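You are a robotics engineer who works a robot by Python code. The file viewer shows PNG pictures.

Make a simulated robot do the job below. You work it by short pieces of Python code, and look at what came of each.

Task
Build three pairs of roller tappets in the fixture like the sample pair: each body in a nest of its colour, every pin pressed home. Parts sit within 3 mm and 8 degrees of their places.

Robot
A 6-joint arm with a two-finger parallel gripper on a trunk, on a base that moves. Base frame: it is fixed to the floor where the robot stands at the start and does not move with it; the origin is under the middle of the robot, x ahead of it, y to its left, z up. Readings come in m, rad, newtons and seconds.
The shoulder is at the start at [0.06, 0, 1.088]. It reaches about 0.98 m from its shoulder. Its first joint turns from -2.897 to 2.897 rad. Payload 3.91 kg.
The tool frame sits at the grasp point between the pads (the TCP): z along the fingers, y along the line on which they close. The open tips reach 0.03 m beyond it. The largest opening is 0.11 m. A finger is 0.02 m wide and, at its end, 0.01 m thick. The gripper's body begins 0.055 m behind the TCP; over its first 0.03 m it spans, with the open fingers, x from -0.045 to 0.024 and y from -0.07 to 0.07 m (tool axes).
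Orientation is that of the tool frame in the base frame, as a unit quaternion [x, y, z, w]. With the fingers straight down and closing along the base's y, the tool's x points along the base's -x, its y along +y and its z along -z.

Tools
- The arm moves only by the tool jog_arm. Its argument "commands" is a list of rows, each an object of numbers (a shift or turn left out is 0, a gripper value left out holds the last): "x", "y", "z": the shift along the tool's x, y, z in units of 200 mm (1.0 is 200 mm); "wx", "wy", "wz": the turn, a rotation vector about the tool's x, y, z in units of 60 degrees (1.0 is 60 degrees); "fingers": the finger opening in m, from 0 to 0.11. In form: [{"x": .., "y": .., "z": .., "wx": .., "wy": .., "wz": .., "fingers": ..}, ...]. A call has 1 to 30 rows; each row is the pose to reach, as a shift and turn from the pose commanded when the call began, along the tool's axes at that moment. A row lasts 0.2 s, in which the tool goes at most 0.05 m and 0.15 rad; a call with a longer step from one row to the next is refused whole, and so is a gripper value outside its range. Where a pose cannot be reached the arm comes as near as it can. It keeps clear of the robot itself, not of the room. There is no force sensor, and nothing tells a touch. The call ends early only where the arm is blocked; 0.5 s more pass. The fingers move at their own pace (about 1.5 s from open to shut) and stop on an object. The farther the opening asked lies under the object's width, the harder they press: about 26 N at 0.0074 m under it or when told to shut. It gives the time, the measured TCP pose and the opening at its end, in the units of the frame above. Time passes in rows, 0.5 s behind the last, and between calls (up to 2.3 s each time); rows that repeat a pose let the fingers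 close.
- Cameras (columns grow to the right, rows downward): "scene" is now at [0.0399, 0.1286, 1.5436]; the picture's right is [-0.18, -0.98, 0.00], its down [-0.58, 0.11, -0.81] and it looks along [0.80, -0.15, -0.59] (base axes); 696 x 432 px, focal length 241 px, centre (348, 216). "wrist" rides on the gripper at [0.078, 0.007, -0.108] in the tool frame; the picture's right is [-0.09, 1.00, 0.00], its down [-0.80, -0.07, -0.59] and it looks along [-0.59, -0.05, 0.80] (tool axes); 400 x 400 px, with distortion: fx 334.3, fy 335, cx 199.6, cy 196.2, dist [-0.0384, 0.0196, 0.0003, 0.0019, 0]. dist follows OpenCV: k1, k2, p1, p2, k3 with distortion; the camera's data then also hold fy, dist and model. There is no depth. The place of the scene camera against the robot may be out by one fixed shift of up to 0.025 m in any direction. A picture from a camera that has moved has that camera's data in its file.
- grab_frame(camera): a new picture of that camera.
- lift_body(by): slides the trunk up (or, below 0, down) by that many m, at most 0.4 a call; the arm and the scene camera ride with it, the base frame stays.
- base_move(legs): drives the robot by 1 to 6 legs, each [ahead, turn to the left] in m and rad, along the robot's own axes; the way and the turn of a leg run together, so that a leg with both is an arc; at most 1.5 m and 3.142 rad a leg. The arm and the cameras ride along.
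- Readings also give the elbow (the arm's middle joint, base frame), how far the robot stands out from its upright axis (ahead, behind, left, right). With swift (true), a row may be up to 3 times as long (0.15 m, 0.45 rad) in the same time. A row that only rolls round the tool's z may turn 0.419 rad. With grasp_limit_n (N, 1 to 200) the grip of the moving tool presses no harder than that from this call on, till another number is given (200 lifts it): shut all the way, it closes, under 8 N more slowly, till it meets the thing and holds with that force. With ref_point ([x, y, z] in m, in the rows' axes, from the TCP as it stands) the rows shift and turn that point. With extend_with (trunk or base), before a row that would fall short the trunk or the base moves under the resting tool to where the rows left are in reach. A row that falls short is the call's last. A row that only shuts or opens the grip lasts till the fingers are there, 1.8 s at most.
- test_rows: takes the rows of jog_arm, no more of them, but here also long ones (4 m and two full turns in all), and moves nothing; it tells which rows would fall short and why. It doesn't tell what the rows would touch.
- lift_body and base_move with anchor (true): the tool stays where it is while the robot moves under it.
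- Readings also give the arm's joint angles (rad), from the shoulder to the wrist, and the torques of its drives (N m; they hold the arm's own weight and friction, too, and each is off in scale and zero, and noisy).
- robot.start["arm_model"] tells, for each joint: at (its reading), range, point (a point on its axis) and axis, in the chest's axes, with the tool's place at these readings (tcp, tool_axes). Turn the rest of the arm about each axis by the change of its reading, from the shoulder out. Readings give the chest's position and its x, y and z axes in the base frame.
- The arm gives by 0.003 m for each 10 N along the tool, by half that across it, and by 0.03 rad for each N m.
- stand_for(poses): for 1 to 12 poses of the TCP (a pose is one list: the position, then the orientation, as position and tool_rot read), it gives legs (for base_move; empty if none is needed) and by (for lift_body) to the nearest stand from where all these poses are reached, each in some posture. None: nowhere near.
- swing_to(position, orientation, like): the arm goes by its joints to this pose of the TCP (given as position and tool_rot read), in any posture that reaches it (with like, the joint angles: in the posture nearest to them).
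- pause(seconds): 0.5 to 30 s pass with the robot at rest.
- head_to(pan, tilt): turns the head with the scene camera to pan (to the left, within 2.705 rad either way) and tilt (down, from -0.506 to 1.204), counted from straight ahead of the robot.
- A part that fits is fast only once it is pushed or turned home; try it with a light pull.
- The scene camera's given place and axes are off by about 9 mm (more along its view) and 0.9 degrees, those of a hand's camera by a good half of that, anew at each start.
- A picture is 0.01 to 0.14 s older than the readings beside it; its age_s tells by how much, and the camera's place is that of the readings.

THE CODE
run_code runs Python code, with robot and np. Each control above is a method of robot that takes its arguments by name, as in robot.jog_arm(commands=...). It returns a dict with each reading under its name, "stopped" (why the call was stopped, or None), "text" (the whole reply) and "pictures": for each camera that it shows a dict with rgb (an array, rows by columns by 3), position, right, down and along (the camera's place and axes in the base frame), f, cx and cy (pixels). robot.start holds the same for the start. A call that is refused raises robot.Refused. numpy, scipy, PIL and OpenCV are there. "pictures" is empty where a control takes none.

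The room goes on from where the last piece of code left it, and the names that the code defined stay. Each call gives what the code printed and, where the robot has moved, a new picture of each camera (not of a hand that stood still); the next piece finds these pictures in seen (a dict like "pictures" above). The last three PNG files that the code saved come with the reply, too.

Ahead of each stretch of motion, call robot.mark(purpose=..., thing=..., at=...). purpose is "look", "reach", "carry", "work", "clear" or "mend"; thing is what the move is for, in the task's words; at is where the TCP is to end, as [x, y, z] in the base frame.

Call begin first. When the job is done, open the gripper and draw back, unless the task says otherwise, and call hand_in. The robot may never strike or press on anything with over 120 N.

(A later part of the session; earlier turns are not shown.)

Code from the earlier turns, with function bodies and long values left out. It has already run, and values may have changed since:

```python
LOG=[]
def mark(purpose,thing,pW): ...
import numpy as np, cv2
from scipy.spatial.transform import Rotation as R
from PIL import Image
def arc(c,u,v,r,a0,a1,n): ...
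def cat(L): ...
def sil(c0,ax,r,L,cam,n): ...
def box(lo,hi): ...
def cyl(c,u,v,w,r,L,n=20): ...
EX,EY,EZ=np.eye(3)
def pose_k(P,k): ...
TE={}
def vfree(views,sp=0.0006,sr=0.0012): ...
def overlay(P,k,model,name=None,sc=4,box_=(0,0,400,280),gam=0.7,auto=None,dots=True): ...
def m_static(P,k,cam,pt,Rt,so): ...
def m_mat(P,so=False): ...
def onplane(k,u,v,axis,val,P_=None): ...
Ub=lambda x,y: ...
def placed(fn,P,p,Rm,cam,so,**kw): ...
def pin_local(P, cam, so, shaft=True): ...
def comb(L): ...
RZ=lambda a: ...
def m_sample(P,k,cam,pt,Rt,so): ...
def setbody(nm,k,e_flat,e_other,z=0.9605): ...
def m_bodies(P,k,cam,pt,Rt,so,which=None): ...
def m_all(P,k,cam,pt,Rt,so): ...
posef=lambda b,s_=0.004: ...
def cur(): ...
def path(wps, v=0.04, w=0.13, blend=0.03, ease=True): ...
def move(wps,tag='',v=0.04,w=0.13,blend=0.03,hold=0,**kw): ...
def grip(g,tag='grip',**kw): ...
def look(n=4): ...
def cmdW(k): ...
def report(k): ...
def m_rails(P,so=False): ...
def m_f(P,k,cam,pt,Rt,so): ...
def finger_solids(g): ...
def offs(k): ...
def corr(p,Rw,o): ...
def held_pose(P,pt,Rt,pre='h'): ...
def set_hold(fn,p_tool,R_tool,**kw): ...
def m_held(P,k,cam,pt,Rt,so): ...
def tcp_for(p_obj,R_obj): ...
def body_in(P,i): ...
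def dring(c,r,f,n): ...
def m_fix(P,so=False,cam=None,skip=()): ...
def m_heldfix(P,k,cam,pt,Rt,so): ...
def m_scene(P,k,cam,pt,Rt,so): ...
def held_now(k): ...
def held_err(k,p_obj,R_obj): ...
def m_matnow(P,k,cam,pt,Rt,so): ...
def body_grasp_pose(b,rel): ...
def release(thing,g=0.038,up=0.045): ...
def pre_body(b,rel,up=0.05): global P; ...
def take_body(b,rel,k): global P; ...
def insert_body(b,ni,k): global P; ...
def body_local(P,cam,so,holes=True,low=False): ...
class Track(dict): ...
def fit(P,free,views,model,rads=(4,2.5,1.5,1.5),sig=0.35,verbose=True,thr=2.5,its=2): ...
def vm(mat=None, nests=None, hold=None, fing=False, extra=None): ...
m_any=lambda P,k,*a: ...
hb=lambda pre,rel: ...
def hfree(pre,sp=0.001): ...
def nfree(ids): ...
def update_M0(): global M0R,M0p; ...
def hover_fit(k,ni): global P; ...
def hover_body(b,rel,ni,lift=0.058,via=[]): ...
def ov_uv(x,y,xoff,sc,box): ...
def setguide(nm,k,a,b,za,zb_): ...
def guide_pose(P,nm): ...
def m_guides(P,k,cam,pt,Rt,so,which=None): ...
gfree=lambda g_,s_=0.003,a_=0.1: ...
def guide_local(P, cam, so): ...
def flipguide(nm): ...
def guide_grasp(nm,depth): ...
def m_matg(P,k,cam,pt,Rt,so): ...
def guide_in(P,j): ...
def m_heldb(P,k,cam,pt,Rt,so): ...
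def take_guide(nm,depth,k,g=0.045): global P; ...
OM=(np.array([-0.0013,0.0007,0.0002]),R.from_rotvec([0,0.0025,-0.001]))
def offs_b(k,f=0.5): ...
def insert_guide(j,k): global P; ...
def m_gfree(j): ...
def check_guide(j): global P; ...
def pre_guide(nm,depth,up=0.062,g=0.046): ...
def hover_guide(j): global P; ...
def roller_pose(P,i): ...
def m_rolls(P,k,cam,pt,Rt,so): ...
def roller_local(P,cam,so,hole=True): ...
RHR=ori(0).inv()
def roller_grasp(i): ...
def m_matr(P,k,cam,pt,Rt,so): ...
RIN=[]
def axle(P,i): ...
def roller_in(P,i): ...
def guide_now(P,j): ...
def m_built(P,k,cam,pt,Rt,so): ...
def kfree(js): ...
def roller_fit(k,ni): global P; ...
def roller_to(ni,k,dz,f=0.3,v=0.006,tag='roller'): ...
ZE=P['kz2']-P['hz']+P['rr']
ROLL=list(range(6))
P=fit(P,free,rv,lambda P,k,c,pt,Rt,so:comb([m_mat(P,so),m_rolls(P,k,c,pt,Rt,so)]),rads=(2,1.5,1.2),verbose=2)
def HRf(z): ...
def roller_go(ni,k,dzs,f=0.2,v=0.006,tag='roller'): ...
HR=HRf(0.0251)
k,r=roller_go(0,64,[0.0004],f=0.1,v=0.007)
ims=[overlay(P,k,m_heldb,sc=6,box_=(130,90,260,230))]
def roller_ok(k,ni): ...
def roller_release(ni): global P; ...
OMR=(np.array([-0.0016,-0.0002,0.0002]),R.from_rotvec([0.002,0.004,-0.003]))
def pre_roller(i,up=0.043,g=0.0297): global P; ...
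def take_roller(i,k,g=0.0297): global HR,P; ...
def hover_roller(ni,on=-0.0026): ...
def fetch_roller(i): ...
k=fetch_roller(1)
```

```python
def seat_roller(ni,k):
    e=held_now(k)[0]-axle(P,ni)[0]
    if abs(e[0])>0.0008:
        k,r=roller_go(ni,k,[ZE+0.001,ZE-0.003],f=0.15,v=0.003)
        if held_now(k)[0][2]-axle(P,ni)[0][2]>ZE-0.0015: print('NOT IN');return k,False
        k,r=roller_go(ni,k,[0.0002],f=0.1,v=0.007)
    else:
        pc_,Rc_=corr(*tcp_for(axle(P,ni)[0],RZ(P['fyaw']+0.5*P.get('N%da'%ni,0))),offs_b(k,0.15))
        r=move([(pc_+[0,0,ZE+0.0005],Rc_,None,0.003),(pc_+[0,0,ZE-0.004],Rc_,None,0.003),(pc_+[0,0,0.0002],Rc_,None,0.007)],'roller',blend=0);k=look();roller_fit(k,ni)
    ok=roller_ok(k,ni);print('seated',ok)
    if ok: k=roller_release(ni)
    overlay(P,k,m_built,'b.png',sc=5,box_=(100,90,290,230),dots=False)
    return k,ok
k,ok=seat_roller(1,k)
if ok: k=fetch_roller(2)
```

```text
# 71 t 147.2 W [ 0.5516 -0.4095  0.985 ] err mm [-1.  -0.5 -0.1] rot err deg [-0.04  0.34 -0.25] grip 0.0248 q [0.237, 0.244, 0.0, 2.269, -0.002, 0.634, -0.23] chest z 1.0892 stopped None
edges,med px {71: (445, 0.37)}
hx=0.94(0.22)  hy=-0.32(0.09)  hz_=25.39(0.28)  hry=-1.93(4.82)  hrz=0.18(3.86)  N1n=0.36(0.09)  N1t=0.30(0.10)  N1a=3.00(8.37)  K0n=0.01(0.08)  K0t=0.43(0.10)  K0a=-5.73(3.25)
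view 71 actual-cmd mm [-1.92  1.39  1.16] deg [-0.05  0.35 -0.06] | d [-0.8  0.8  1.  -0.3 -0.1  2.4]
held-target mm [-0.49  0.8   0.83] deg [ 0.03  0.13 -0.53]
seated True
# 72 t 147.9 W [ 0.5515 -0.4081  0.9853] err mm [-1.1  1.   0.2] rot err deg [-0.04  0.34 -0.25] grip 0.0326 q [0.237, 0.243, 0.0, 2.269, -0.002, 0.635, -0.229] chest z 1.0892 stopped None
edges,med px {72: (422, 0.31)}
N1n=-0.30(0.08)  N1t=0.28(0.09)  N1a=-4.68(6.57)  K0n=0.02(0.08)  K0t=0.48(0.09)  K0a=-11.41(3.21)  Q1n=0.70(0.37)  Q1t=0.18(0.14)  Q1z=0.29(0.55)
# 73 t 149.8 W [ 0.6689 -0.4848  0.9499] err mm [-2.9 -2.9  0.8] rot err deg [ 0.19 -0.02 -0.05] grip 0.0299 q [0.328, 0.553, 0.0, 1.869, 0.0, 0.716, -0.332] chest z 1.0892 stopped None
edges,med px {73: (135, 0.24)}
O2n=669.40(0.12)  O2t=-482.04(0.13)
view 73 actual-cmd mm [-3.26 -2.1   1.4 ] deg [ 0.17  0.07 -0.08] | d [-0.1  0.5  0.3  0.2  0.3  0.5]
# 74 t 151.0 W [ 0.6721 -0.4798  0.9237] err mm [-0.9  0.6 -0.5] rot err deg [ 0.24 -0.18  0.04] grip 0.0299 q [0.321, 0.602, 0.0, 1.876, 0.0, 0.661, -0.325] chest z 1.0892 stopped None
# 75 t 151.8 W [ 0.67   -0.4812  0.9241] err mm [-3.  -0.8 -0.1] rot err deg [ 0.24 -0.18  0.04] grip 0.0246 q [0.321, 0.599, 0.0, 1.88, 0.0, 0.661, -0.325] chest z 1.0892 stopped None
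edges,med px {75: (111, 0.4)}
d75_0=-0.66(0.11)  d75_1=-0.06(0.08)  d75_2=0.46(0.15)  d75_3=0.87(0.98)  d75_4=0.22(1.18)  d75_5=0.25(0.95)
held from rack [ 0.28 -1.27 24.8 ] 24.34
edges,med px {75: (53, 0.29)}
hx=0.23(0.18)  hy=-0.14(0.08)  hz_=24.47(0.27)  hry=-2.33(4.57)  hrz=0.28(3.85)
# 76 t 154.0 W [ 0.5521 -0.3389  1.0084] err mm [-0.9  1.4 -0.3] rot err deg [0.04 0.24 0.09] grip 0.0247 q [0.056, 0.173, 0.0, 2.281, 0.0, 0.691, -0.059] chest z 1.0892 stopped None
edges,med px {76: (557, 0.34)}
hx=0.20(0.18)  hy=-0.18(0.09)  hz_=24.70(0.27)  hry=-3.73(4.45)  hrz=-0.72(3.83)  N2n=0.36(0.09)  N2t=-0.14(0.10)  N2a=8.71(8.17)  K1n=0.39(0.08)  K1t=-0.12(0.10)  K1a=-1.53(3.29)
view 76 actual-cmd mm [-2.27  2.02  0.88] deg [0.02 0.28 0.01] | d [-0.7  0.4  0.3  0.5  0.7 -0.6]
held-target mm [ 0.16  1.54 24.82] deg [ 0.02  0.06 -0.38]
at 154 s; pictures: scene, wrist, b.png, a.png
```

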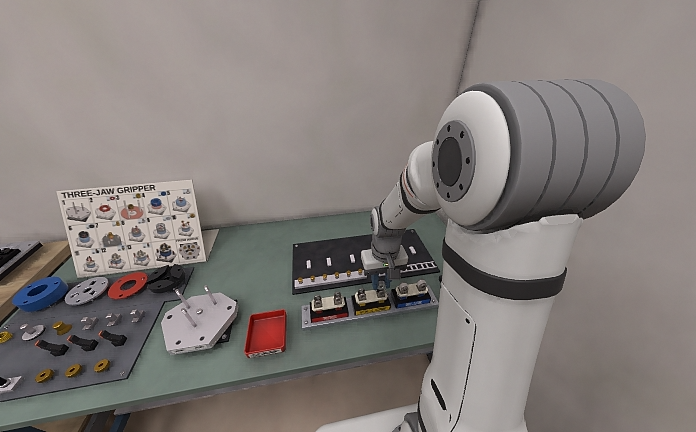

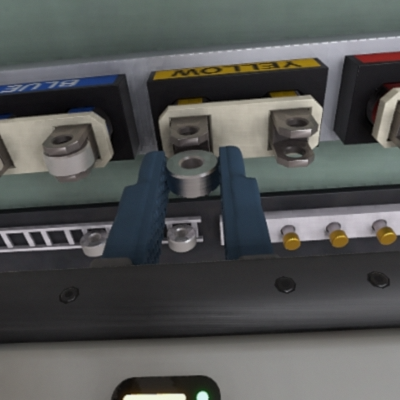

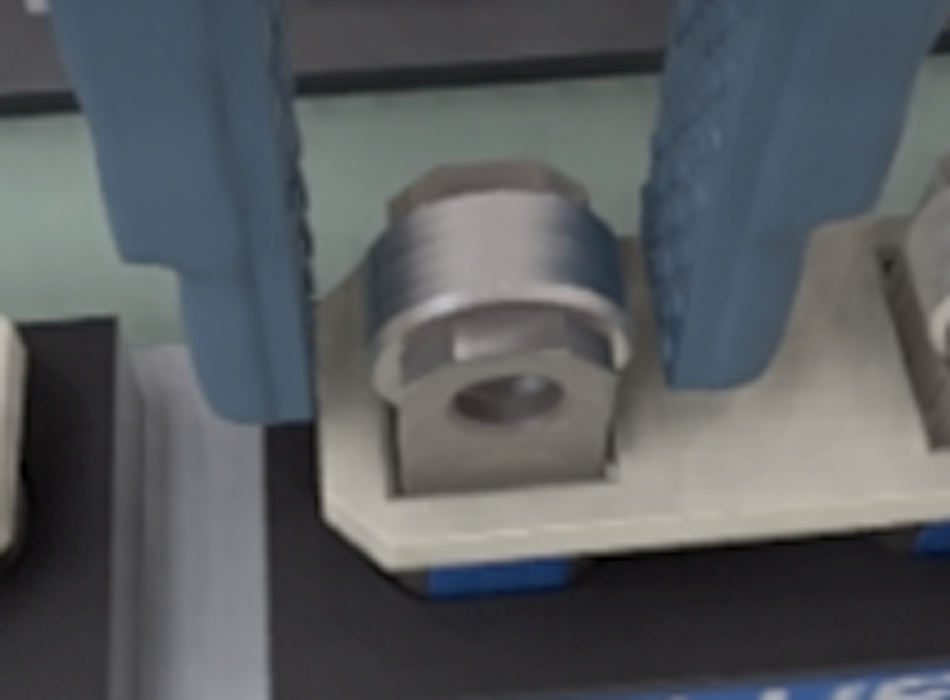

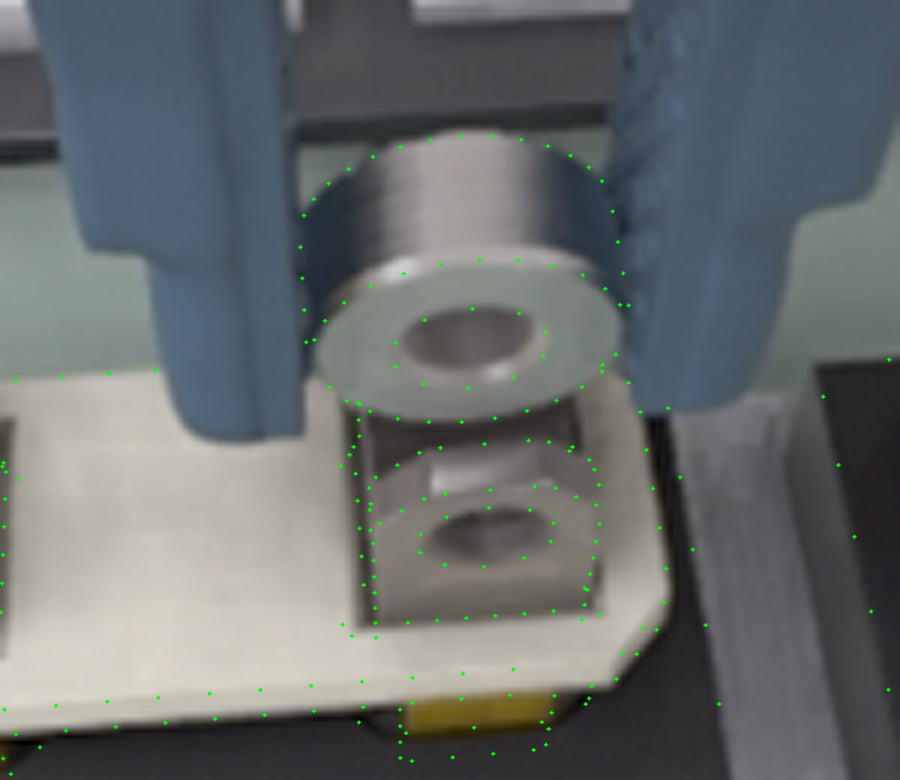

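```python
def offs_b(k,f=0.5,M=None):
    M=M or OM;o=offs(k);fv=np.array([f,max(f,0.5) if f>0.12 else f,f]);return o[0]*(1-fv)+M[0]*fv,R.from_rotvec(o[1].as_rotvec()*(1-f)+M[1].as_rotvec()*f)
OM=(np.array([-0.002,0.0007,0.0008]),R.from_rotvec([0.001,0.004,-0.002]));OMR=(np.array([-0.0026,-0.0001,0.0002]),R.from_rotvec([0.002,0.002,-0.002]))
def take_roller(i,k,g=0.0297):
    global P,HR
    pc_,Rc_=corr(*roller_grasp(i),offs_b(k,0.3,OMR))
    move([(pc_+[0,0,0.016],Rc_,g),(pc_,Rc_,g)],'down roller',v=0.009,blend=0);r=grip(0.0)
    k=look();P=fit(P,vfree([k]),[k],m_matr,rads=(3,2,1.2),verbose=False);pt,Rt,_,_=pose_k(P,k);hp=Rt.inv().apply(roller_pose(P,i)[0]-pt)
    hz2=TE[k][0][2]-P['Oz'];print('held from rack',np.round(hp*1000,2),round(hz2*1000,2))
    set_hold(roller_local,hp,RHR);HR=HRf((hp[2]+hz2)/2);P=fit(P,HR,[k],m_held,rads=(3,2,1.3));ROLL.remove(i);return k
k,ok=seat_roller(2,k)
if ok: k=fetch_roller(3)
```

```text
# 77 t 155.4 W [ 0.552  -0.3412  0.9833] err mm [-0.8 -0.  -0.8] rot err deg [ 0.09  0.4  -0.06] grip 0.0247 q [0.059, 0.227, 0.0, 2.3, 0.0, 0.62, -0.063] chest z 1.0892 stopped None
edges,med px {77: (455, 0.35)}
hx=0.75(0.21)  hy=-0.19(0.09)  hz_=24.54(0.28)  hry=-2.11(4.78)  hrz=0.35(3.82)  N2n=0.43(0.09)  N2t=-0.36(0.11)  N2a=3.07(9.32)  K1n=0.40(0.08)  K1t=0.20(0.11)  K1a=-0.73(3.20)
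view 77 actual-cmd mm [-1.6   1.64  1.06] deg [ 0.03  0.36 -0.12] | d [-0.6  0.3  1.5 -0.1  0.3 -0.7]
held-target mm [-0.03  0.49  0.55] deg [ 0.    0.17 -0.09]
seated True
# 78 t 156.2 W [ 0.5521 -0.3415  0.9833] err mm [-0.7 -0.3 -0.8] rot err deg [ 0.07  0.29 -0.06] grip 0.0326 q [0.059, 0.227, 0.0, 2.3, 0.0, 0.62, -0.063] chest z 1.0892 stopped None
edges,med px {78: (462, 0.35)}
N2n=0.24(0.08)  N2t=-0.43(0.09)  N2a=-3.29(6.53)  K1n=0.41(0.08)  K1t=0.24(0.09)  K1a=1.34(3.10)  Q2n=-0.58(0.33)  Q2t=0.12(0.11)  Q2z=-0.08(0.48)
# 79 t 158.3 W [ 0.6694 -0.4434  0.9481] err mm [-3.4 -1.4 -1. ] rot err deg [0.16 0.34 0.01] grip 0.0296 q [0.251, 0.538, 0.0, 1.908, 0.0, 0.7, -0.253] chest z 1.0892 stopped None
edges,med px {79: (133, 0.25)}
O3n=669.45(0.11)  O3t=-441.85(0.13)
view 79 actual-cmd mm [-4.7  -0.73 -0.75] deg [ 0.18  0.34 -0.04] | d [0.  0.9 0.1 0.  0.1 0.7]
# 80 t 159.5 W [ 0.6735 -0.4415  0.926 ] err mm [-0.8 -0.1  0.3] rot err deg [0.2  0.5  0.06] grip 0.0296 q [0.246, 0.581, 0.0, 1.906, 0.0, 0.656, -0.248] chest z 1.0892 stopped None
# 81 t 160.1 W [ 0.6735 -0.4414  0.9258] err mm [-0.8  0.   0.1] rot err deg [0.2  0.5  0.06] grip 0.0245 q [0.246, 0.581, 0.0, 1.906, -0.002, 0.656, -0.248] chest z 1.0892 stopped None
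held from rack [ 1.89 -0.42 26.76] 25.7
edges,med px {81: (51, 0.28)}
hx=2.06(0.18)  hy=-0.05(0.08)  hz_=26.23(0.27)  hry=-3.06(4.61)  hrz=0.34(3.85)
# 82 t 162.3 W [ 0.5533 -0.2844  1.0108] err mm [-1.6  0.1  0.3] rot err deg [0.1  0.28 0.03] grip 0.0247 q [-0.093, 0.176, 0.0, 2.271, 0.002, 0.7, 0.089] chest z 1.0892 stopped None
edges,med px {82: (556, 0.35)}
hx=2.00(0.18)  hy=-0.07(0.10)  hz_=26.37(0.27)  hry=-3.69(4.48)  hrz=-0.53(3.86)  N3n=0.23(0.09)  N3t=-0.00(0.11)  N3a=-0.41(8.90)  K1n=0.44(0.08)  K1t=0.50(0.10)  K1a=-1.98(3.54)
view 82 actual-cmd mm [-2.08  1.27  1.1 ] deg [ 0.13  0.21 -0.02] | d [-0.4  0.5  1.2 -0.2 -0.5 -0.6]
held-target mm [ 0.59  0.39 25.13] deg [ 0.07 -0.06  0.17]
at 162 s; pictures: scene, wrist, b.png, a.png
```

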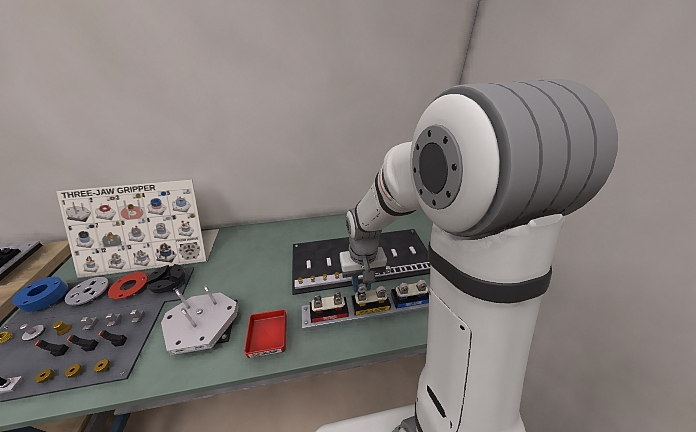

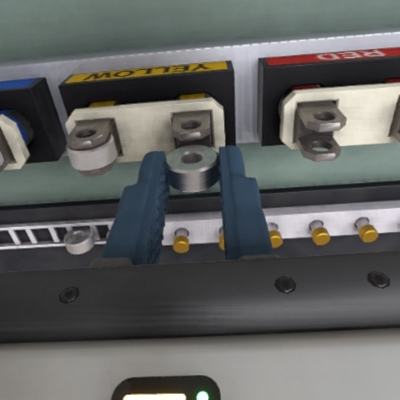

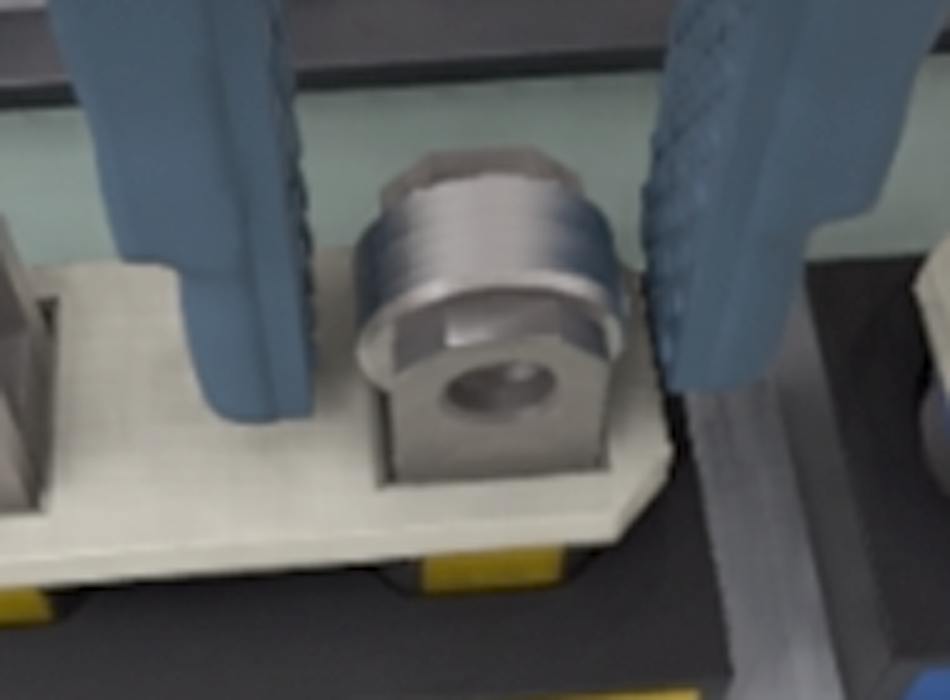

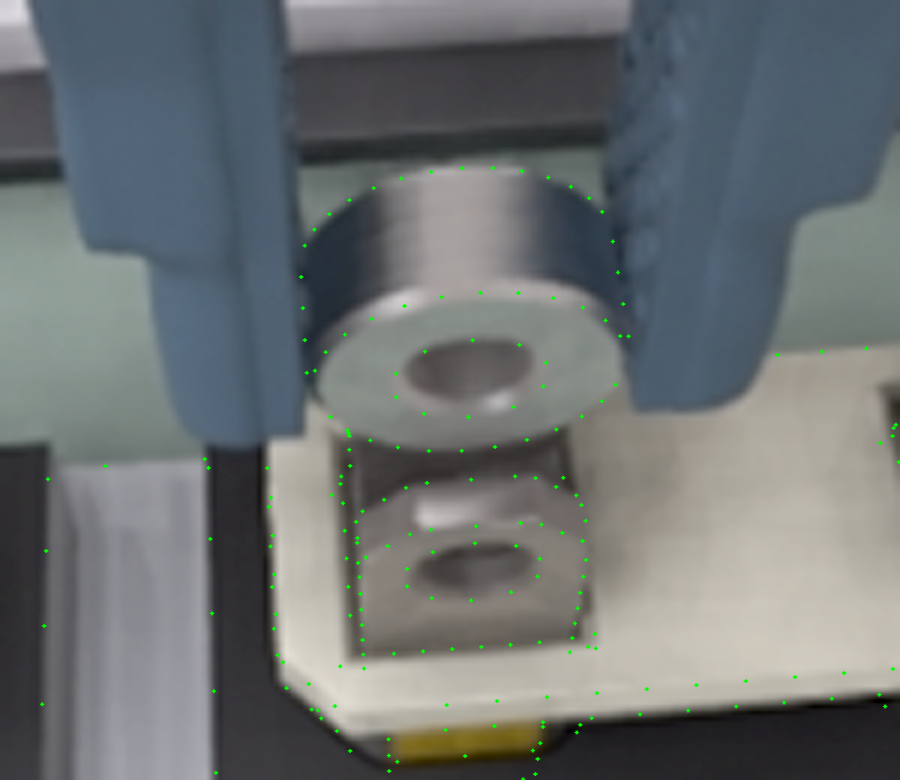

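```python
def roller_ok(k,ni): return held_now(k)[0][2]-axle(P,ni)[0][2]<0.0018 and abs(P['hx']-HX0)<0.0012
HX0=P['hx'];k,ok=seat_roller(3,k)
if ok: k=fetch_roller(4)
```

```text
# 83 t 163.9 W [ 0.5523 -0.2843  0.9879] err mm [-2.   0.2  2.3] rot err deg [0.16 0.22 0.17] grip 0.0247 q [-0.091, 0.225, 0.0, 2.293, 0.002, 0.627, 0.087] chest z 1.0892 stopped None
edges,med px {83: (483, 0.37)}
hx=2.72(0.21)  hy=0.06(0.11)  hz_=26.16(0.28)  hry=-1.04(4.81)  hrz=0.04(3.83)  N3n=0.23(0.08)  N3t=-0.07(0.09)  N3a=3.41(7.66)  K1n=0.24(0.08)  K1t=0.46(0.10)  K1a=-5.94(3.18)
view 83 actual-cmd mm [-1.94  0.83  1.95] deg [0.13 0.14 0.13] | d [ 0.6  0.4  0.6  0.1 -1.  -0.1]
held-target mm [-0.56  0.05  1.31] deg [ 0.02  0.08 -0.08]
seated True
# 84 t 164.6 W [ 0.5523 -0.2842  0.9877] err mm [-2.   0.3  2.1] rot err deg [0.16 0.22 0.17] grip 0.0328 q [-0.091, 0.225, 0.0, 2.292, 0.002, 0.627, 0.087] chest z 1.0892 stopped None
edges,med px {84: (473, 0.36)}
N3n=0.14(0.08)  N3t=-0.14(0.09)  N3a=-0.14(6.55)  K1n=0.23(0.08)  K1t=0.58(0.09)  K1a=-7.68(3.11)  Q3n=0.78(0.35)  Q3t=0.08(0.12)  Q3z=0.61(0.52)
# 85 t 166.6 W [ 0.6704 -0.4031  0.9482] err mm [-2.5 -1.5 -0.9] rot err deg [0.16 0.34 0.01] grip 0.0295 q [0.173, 0.524, 0.0, 1.929, -0.002, 0.696, -0.175] chest z 1.0892 stopped None
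edges,med px {85: (113, 0.27)}
O4n=669.47(0.11)  O4t=-401.91(0.12)
view 85 actual-cmd mm [-2.7  -1.34  0.2 ] deg [ 0.08  0.4  -0.09] | d [-0.7  0.1  0.6 -1.3 -0.2 -0.4]
# 86 t 167.8 W [ 0.6702 -0.4011  0.9258] err mm [-2.7  0.1  0.7] rot err deg [-0.04  0.22 -0.09] grip 0.0295 q [0.168, 0.564, 0.0, 1.943, -0.002, 0.632, -0.169] chest z 1.0892 stopped None
# 87 t 168.6 W [ 0.6706 -0.4015  0.9255] err mm [-2.3 -0.3  0.4] rot err deg [-0.04  0.22 -0.09] grip 0.025 q [0.168, 0.565, 0.0, 1.941, -0.003, 0.632, -0.168] chest z 1.0892 stopped None
held from rack [ 1.24 -0.33 26.02] 25.5
edges,med px {87: (54, 0.27)}
hx=1.30(0.18)  hy=-0.08(0.08)  hz_=25.69(0.27)  hry=-2.00(4.53)  hrz=0.50(3.84)
# 88 t 170.8 W [ 0.5535 -0.2145  1.0121] err mm [-1.1  0.1  2.2] rot err deg [-0.08  0.02 -0.1 ] grip 0.0246 q [-0.274, 0.199, 0.0, 2.234, -0.003, 0.707, 0.274] chest z 1.0892 stopped None
edges,med px {88: (489, 0.34)}
hx=1.21(0.17)  hy=-0.10(0.09)  hz_=25.86(0.27)  hry=-2.13(4.42)  hrz=-0.35(3.83)  N4n=0.65(0.10)  N4t=0.27(0.09)  N4a=-13.07(7.44)  K2n=-0.43(0.08)  K2t=0.30(0.10)  K2a=-1.62(3.23)
view 88 actual-cmd mm [-0.95  1.66  2.18] deg [-0.1   0.01 -0.03] | d [ 0.2  1.1 -0.3 -1.  -0.3  0.6]
held-target mm [ 1.88  1.05 26.17] deg [-0.16 -0.23  0.88]
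at 171 s; pictures: scene, wrist, b.png, a.png
```

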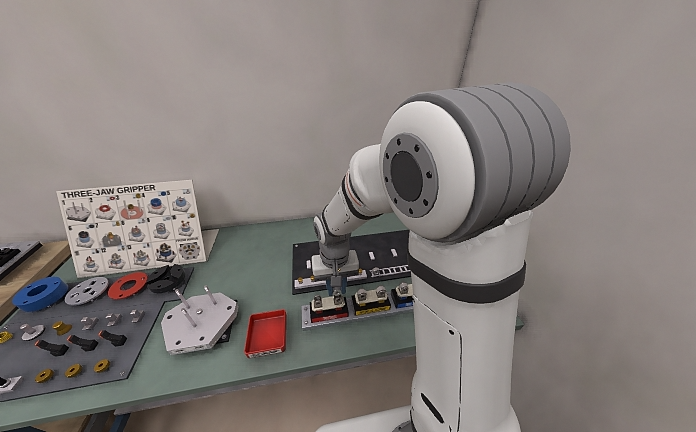

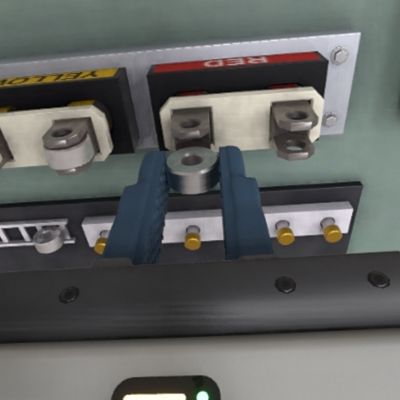

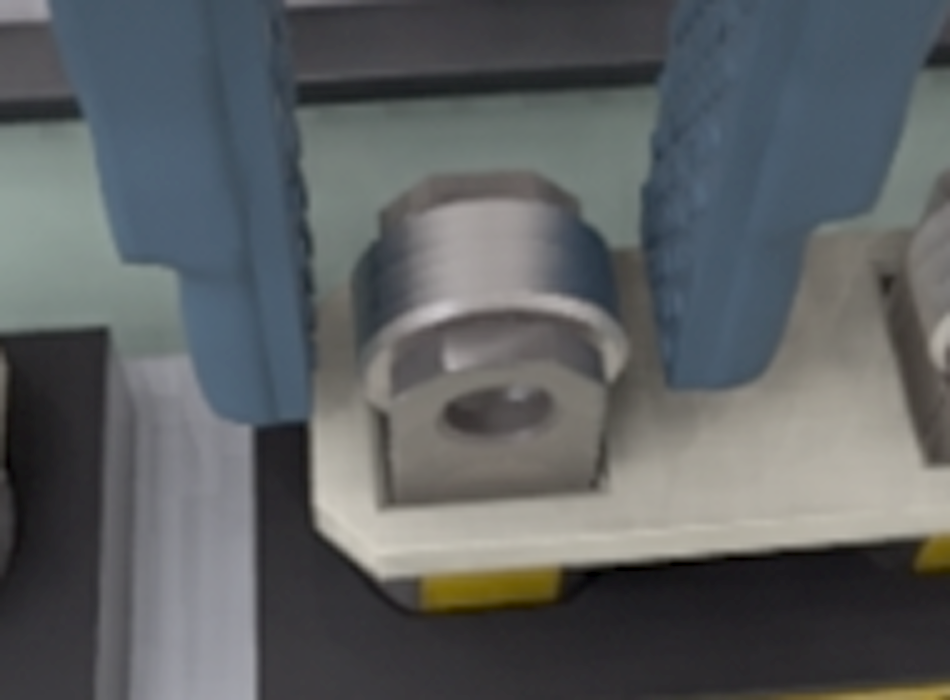

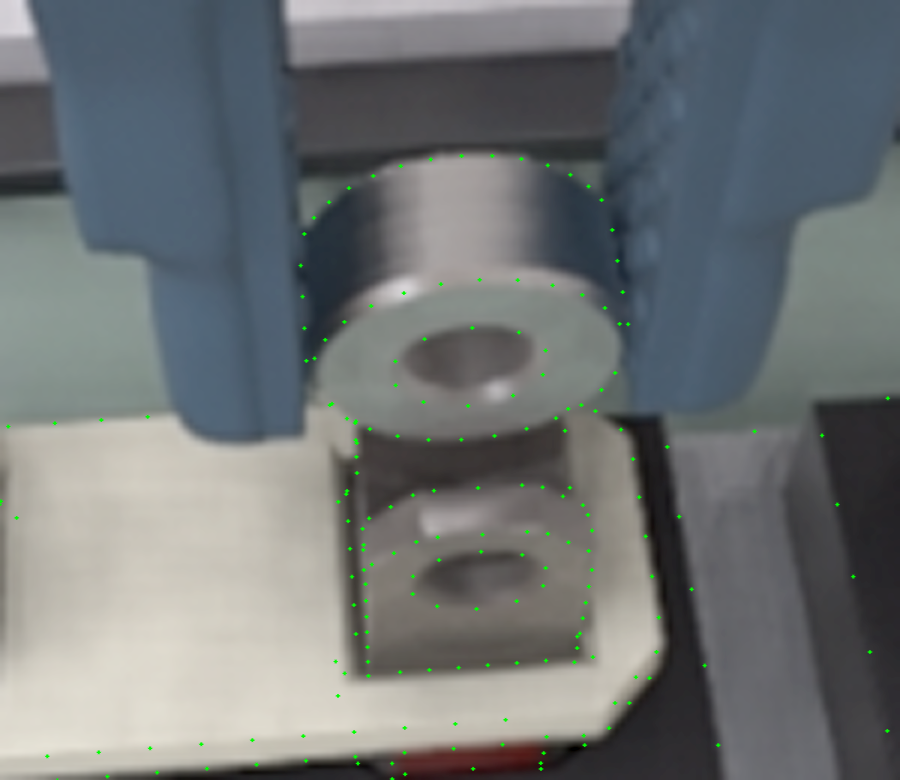

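```python
HX0=P['hx'];k,ok=seat_roller(4,k)
if ok:
    _hr=hover_roller
    hover_roller=lambda ni:_hr(ni,on=-0.0019)
    k=fetch_roller(5)
```

```text
# 89 t 172.0 W [ 0.5534 -0.2143  1.0047] err mm [0.4 1.  1.3] rot err deg [-0.1   0.39 -0.07] grip 0.0246 q [-0.271, 0.215, 0.0, 2.239, 0.003, 0.693, 0.276] chest z 1.0892 stopped None
edges,med px {89: (466, 0.33)}
hx=1.35(0.18)  hy=-0.02(0.09)  hz_=25.86(0.27)  hry=-2.87(4.58)  hrz=-0.23(3.82)  N4n=0.77(0.10)  N4t=0.41(0.13)  N4a=-11.59(10.39)  K2n=-0.53(0.08)  K2t=0.31(0.11)  K2a=-3.42(3.20)
view 89 actual-cmd mm [-0.66  1.55  1.28] deg [-0.16  0.32 -0.04] | d [-0.3  0.6  0.8 -1.3 -0.7  0.5]
held-target mm [ 0.07  0.27 18.79] deg [-0.09  0.24  0.29]
# 90 t 173.2 W [ 0.5527 -0.2145  0.9853] err mm [-0.3  0.9  0.4] rot err deg [-0.17  0.62 -0.12] grip 0.0246 q [-0.271, 0.251, 0.0, 2.257, 0.003, 0.639, 0.276] chest z 1.0892 stopped None
edges,med px {90: (442, 0.33)}
hx=1.78(0.21)  hy=-0.01(0.10)  hz_=25.72(0.28)  hry=-1.79(4.76)  hrz=-0.08(3.81)  N4n=0.74(0.09)  N4t=0.33(0.09)  N4a=-9.39(7.65)  K2n=-0.55(0.07)  K2t=0.48(0.10)  K2a=-3.52(3.00)
view 90 actual-cmd mm [-1.15  1.61  1.24] deg [-0.25  0.53 -0.09] | d [-0.6  0.9  0.8 -1.1 -0.2 -0. ]
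held-target mm [-0.85  0.18  0.35] deg [-0.11  0.28  0.15]
seated True
# 91 t 174.0 W [ 0.5527 -0.2149  0.9854] err mm [-0.3  0.6  0.5] rot err deg [ 0.11  0.22 -0.01] grip 0.0327 q [-0.269, 0.25, 0.0, 2.26, 0.007, 0.634, 0.271] chest z 1.0892 stopped None
edges,med px {91: (446, 0.34)}
N4n=0.72(0.08)  N4t=0.29(0.09)  N4a=-10.46(6.68)  K2n=-0.48(0.07)  K2t=0.42(0.09)  K2a=-2.96(2.95)  Q4n=-0.43(0.33)  Q4t=0.16(0.11)  Q4z=-0.22(0.47)
# 92 t 176.3 W [ 0.6708 -0.3616  0.9483] err mm [-2.  -0.  -0.8] rot err deg [-0.13  0.04  0.01] grip 0.0296 q [0.089, 0.513, 0.0, 1.948, -0.003, 0.679, -0.089] chest z 1.0892 stopped None
edges,med px {92: (66, 0.28)}
O5n=669.66(0.14)  O5t=-362.03(0.16)
view 92 actual-cmd mm [-1.74 -0.44  0.12] deg [-0.07  0.05 -0.02] | d [-0.8 -0.5  0.6 -0.1 -0.3  0.2]
# 93 t 177.5 W [ 0.6711 -0.3615  0.9258] err mm [-1.3  0.2  0.7] rot err deg [-0.26 -0.    0.07] grip 0.0296 q [0.087, 0.557, 0.0, 1.96, -0.005, 0.625, -0.087] chest z 1.0892 stopped None
# 94 t 178.0 W [ 0.6712 -0.3616  0.9259] err mm [-1.2  0.2  0.8] rot err deg [-0.26 -0.    0.07] grip 0.0249 q [0.087, 0.557, 0.0, 1.958, -0.005, 0.625, -0.087] chest z 1.0892 stopped None
held from rack [ 0.56 -0.18 25.59] 25.75
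edges,med px {94: (54, 0.22)}
hx=0.49(0.18)  hy=-0.09(0.08)  hz_=25.61(0.27)  hry=-1.17(4.44)  hrz=0.36(3.82)
# 95 t 180.5 W [ 0.5519 -0.1573  1.01  ] err mm [-1.   1.4  0.2] rot err deg [-0.19  0.09  0.03] grip 0.0245 q [-0.412, 0.236, 0.0, 2.182, -0.003, 0.724, 0.412] chest z 1.0892 stopped None
edges,med px {95: (382, 0.4)}
hx=0.38(0.18)  hy=-0.12(0.09)  hz_=25.78(0.27)  hry=-1.12(4.47)  hrz=-0.26(3.85)  N5n=0.49(0.11)  N5t=-0.27(0.12)  N5a=-10.27(8.10)  K2n=-0.42(0.08)  K2t=0.62(0.10)  K2a=-6.25(3.32)
view 95 actual-cmd mm [-1.15  2.16  1.41] deg [-0.17  0.1  -0.04] | d [-0.2  0.3  0.7 -0.6  0.5  0.1]
held-target mm [ 0.86  1.64 25.41] deg [-0.23 -0.13  0.7 ]
at 181 s; pictures: scene, wrist, b.png, a.png
```

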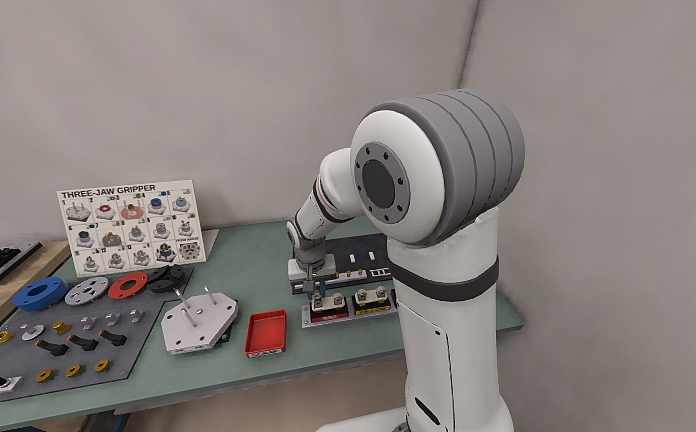

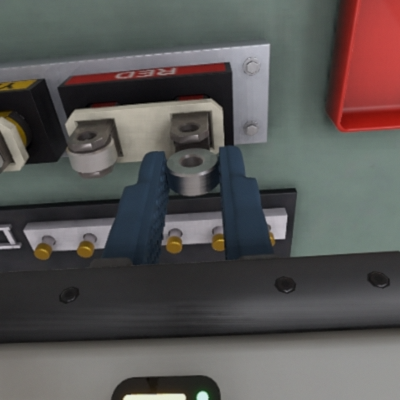

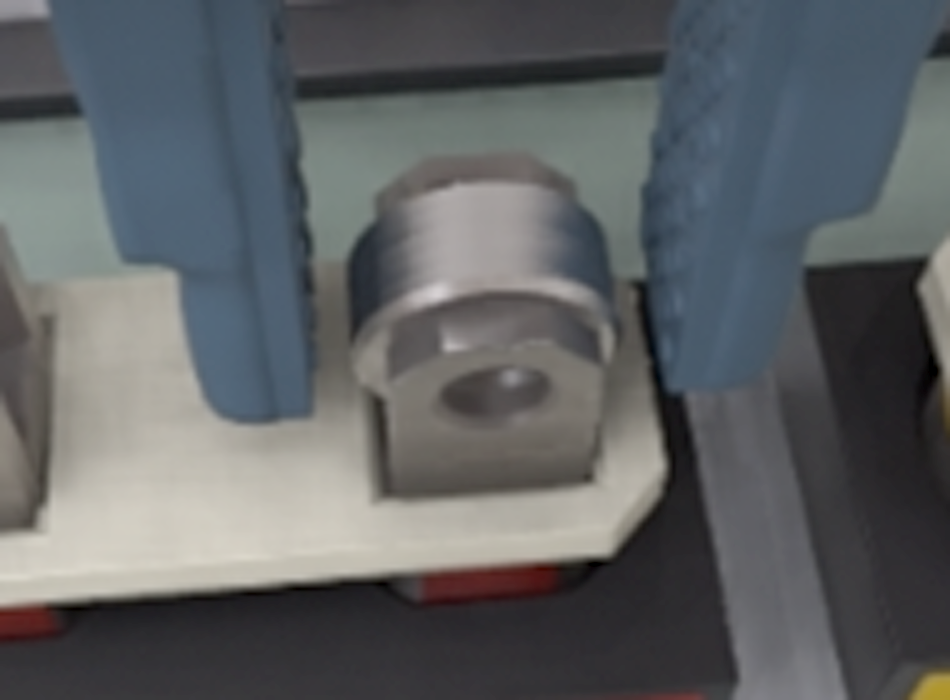

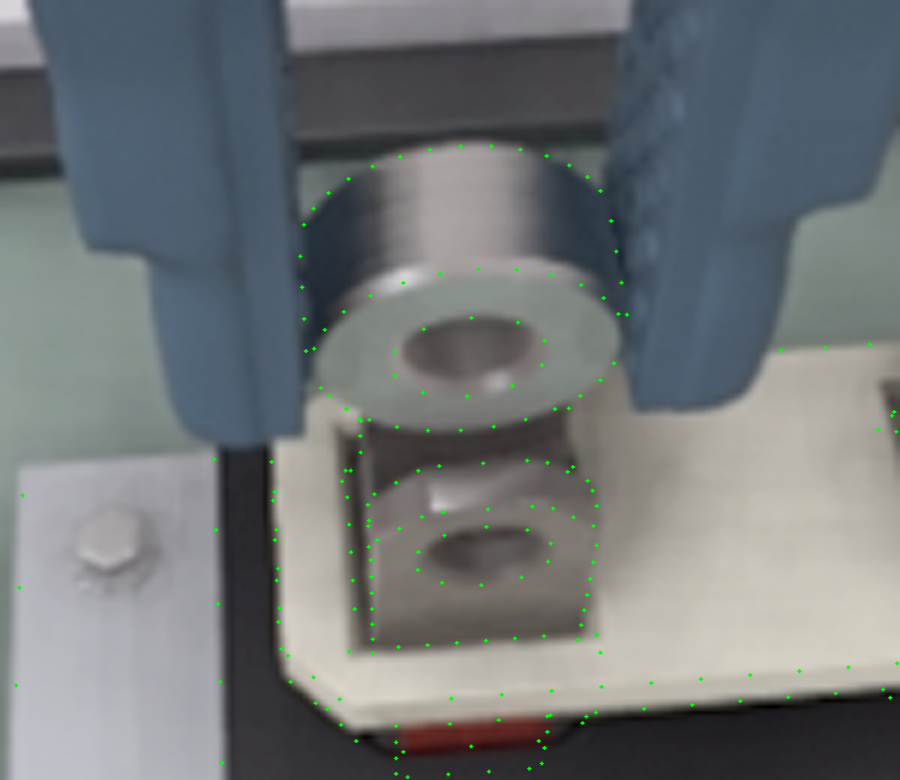

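```python
HX0=P['hx'];k,ok=seat_roller(5,k);K_LAST=k
for i in range(6): P['I%dn'%i]=0.6697;P['I%dt'%i]=-0.3055+0.04*i
P['Iz']=0.910;PINS=list(range(6))
RPV=R.from_euler('y',90,degrees=True)   # pin's +x (tip) pointing down
def pin_pose(P,i): return np.array([P['I%dn'%i],P['I%dt'%i],P['Iz']]),RPV
P.update(psr=0.0045,pl=0.022,pc=0.0008)
def pin_local(P,cam,so,shaft=True,tip=True):   # origin under the head, +x toward the tip
    r,l,c=P['phr'],P['phl'],P['pc'];a0=np.degrees(np.arctan2(cam[2],cam[1]))
    L=[arc((0,0,0),EY,EZ,r,a0-85,a0+85,12),arc((-l+c/2,0,0),EY,EZ,r-c/3,a0+95,a0+265,12),sil((-l+c,0,0),EX,r,l-c,cam,5)]
    if shaft:
        L+=[sil((0,0,0),EX,P['psr'],P['pl']-0.002,cam,14)]
        if tip: L.append(arc((P['pl'],0,0),EY,EZ,P['psr']-P.get('ptc',0.001),a0-75,a0+75,8))
    return cat(L),[cyl((-l+c,0,0),EY,EZ,EX,r,l-c,24),cyl((-l,0,0),EY,EZ,EX,r-c,l,24),cyl((0,0,0),EY,EZ,EX,P['psr'],P['pl']-0.002,16)] if so else []
def m_pins(P,k,cam,pt,Rt,so):
    e,S=comb([placed(pin_local,P,*pin_pose(P,i),cam,so,tip=False) for i in PINS])
    return e,S+[box((0.65,-0.33,0.88),(0.69,-0.08,P['prz']+0.0008))]
overlay(P,39,m_pins,'a.png',sc=5,box_=(310,0,400,270));overlay(P,23,m_pins,'c.png',sc=5,box_=(70,0,230,200));None
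```

```text
# 96 t 181.8 W [ 0.5505 -0.1584  1.0057] err mm [-1.7  1.4  1.7] rot err deg [ 0.2  -0.01 -0.05] grip 0.0245 q [-0.405, 0.241, 0.0, 2.197, 0.007, 0.7, 0.407] chest z 1.0892 stopped None
edges,med px {96: (369, 0.39)}
hx=0.48(0.18)  hy=-0.14(0.09)  hz_=25.83(0.27)  hry=-2.55(4.60)  hrz=-0.50(3.83)  N5n=0.53(0.12)  N5t=-0.15(0.15)  N5a=-0.74(10.59)  K2n=-0.55(0.08)  K2t=0.58(0.11)  K2a=-5.47(3.31)
view 96 actual-cmd mm [-1.54  1.65  0.93] deg [ 0.18 -0.01 -0.07] | d [-0.1  0.3 -0.3 -0.6  0.3 -0.2]
held-target mm [-0.34  0.22 19.02] deg [ 0.31 -0.21 -0.26]
# 97 t 183.1 W [ 0.5515 -0.1595  0.9849] err mm [-1.2  0.2 -0.3] rot err deg [ 0.13  0.34 -0.45] grip 0.0245 q [-0.405, 0.284, 0.0, 2.203, 0.003, 0.663, 0.407] chest z 1.0892 stopped None
edges,med px {97: (328, 0.36)}
hx=1.02(0.21)  hy=-0.12(0.09)  hz_=25.64(0.28)  hry=-1.83(4.80)  hrz=0.50(3.80)  N5n=0.37(0.11)  N5t=-0.29(0.11)  N5a=-3.45(8.03)  K2n=-0.42(0.08)  K2t=0.64(0.11)  K2a=-7.63(3.22)
view 97 actual-cmd mm [-1.18  1.05  1.37] deg [ 0.03  0.36 -0.38] | d [-0.   0.4  0.9 -0.7  0.4  0.6]
held-target mm [-0.14 -0.4   0.85] deg [-0.13  0.39 -0.18]
seated True
# 98 t 183.8 W [ 0.5514 -0.1597  0.9849] err mm [-1.3  0.  -0.3] rot err deg [ 0.13  0.34 -0.45] grip 0.0329 q [-0.403, 0.284, 0.0, 2.203, 0.003, 0.663, 0.407] chest z 1.0892 stopped None
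edges,med px {98: (326, 0.37)}
N5n=0.45(0.10)  N5t=-0.34(0.11)  N5a=-8.55(6.51)  K2n=-0.47(0.08)  K2t=0.75(0.10)  K2a=-6.25(3.19)  Q5n=-0.73(0.33)  Q5t=-0.15(0.11)  Q5z=-0.16(0.48)
at 184 s; pictures: scene, wrist, b.png, a.png, c.png
```

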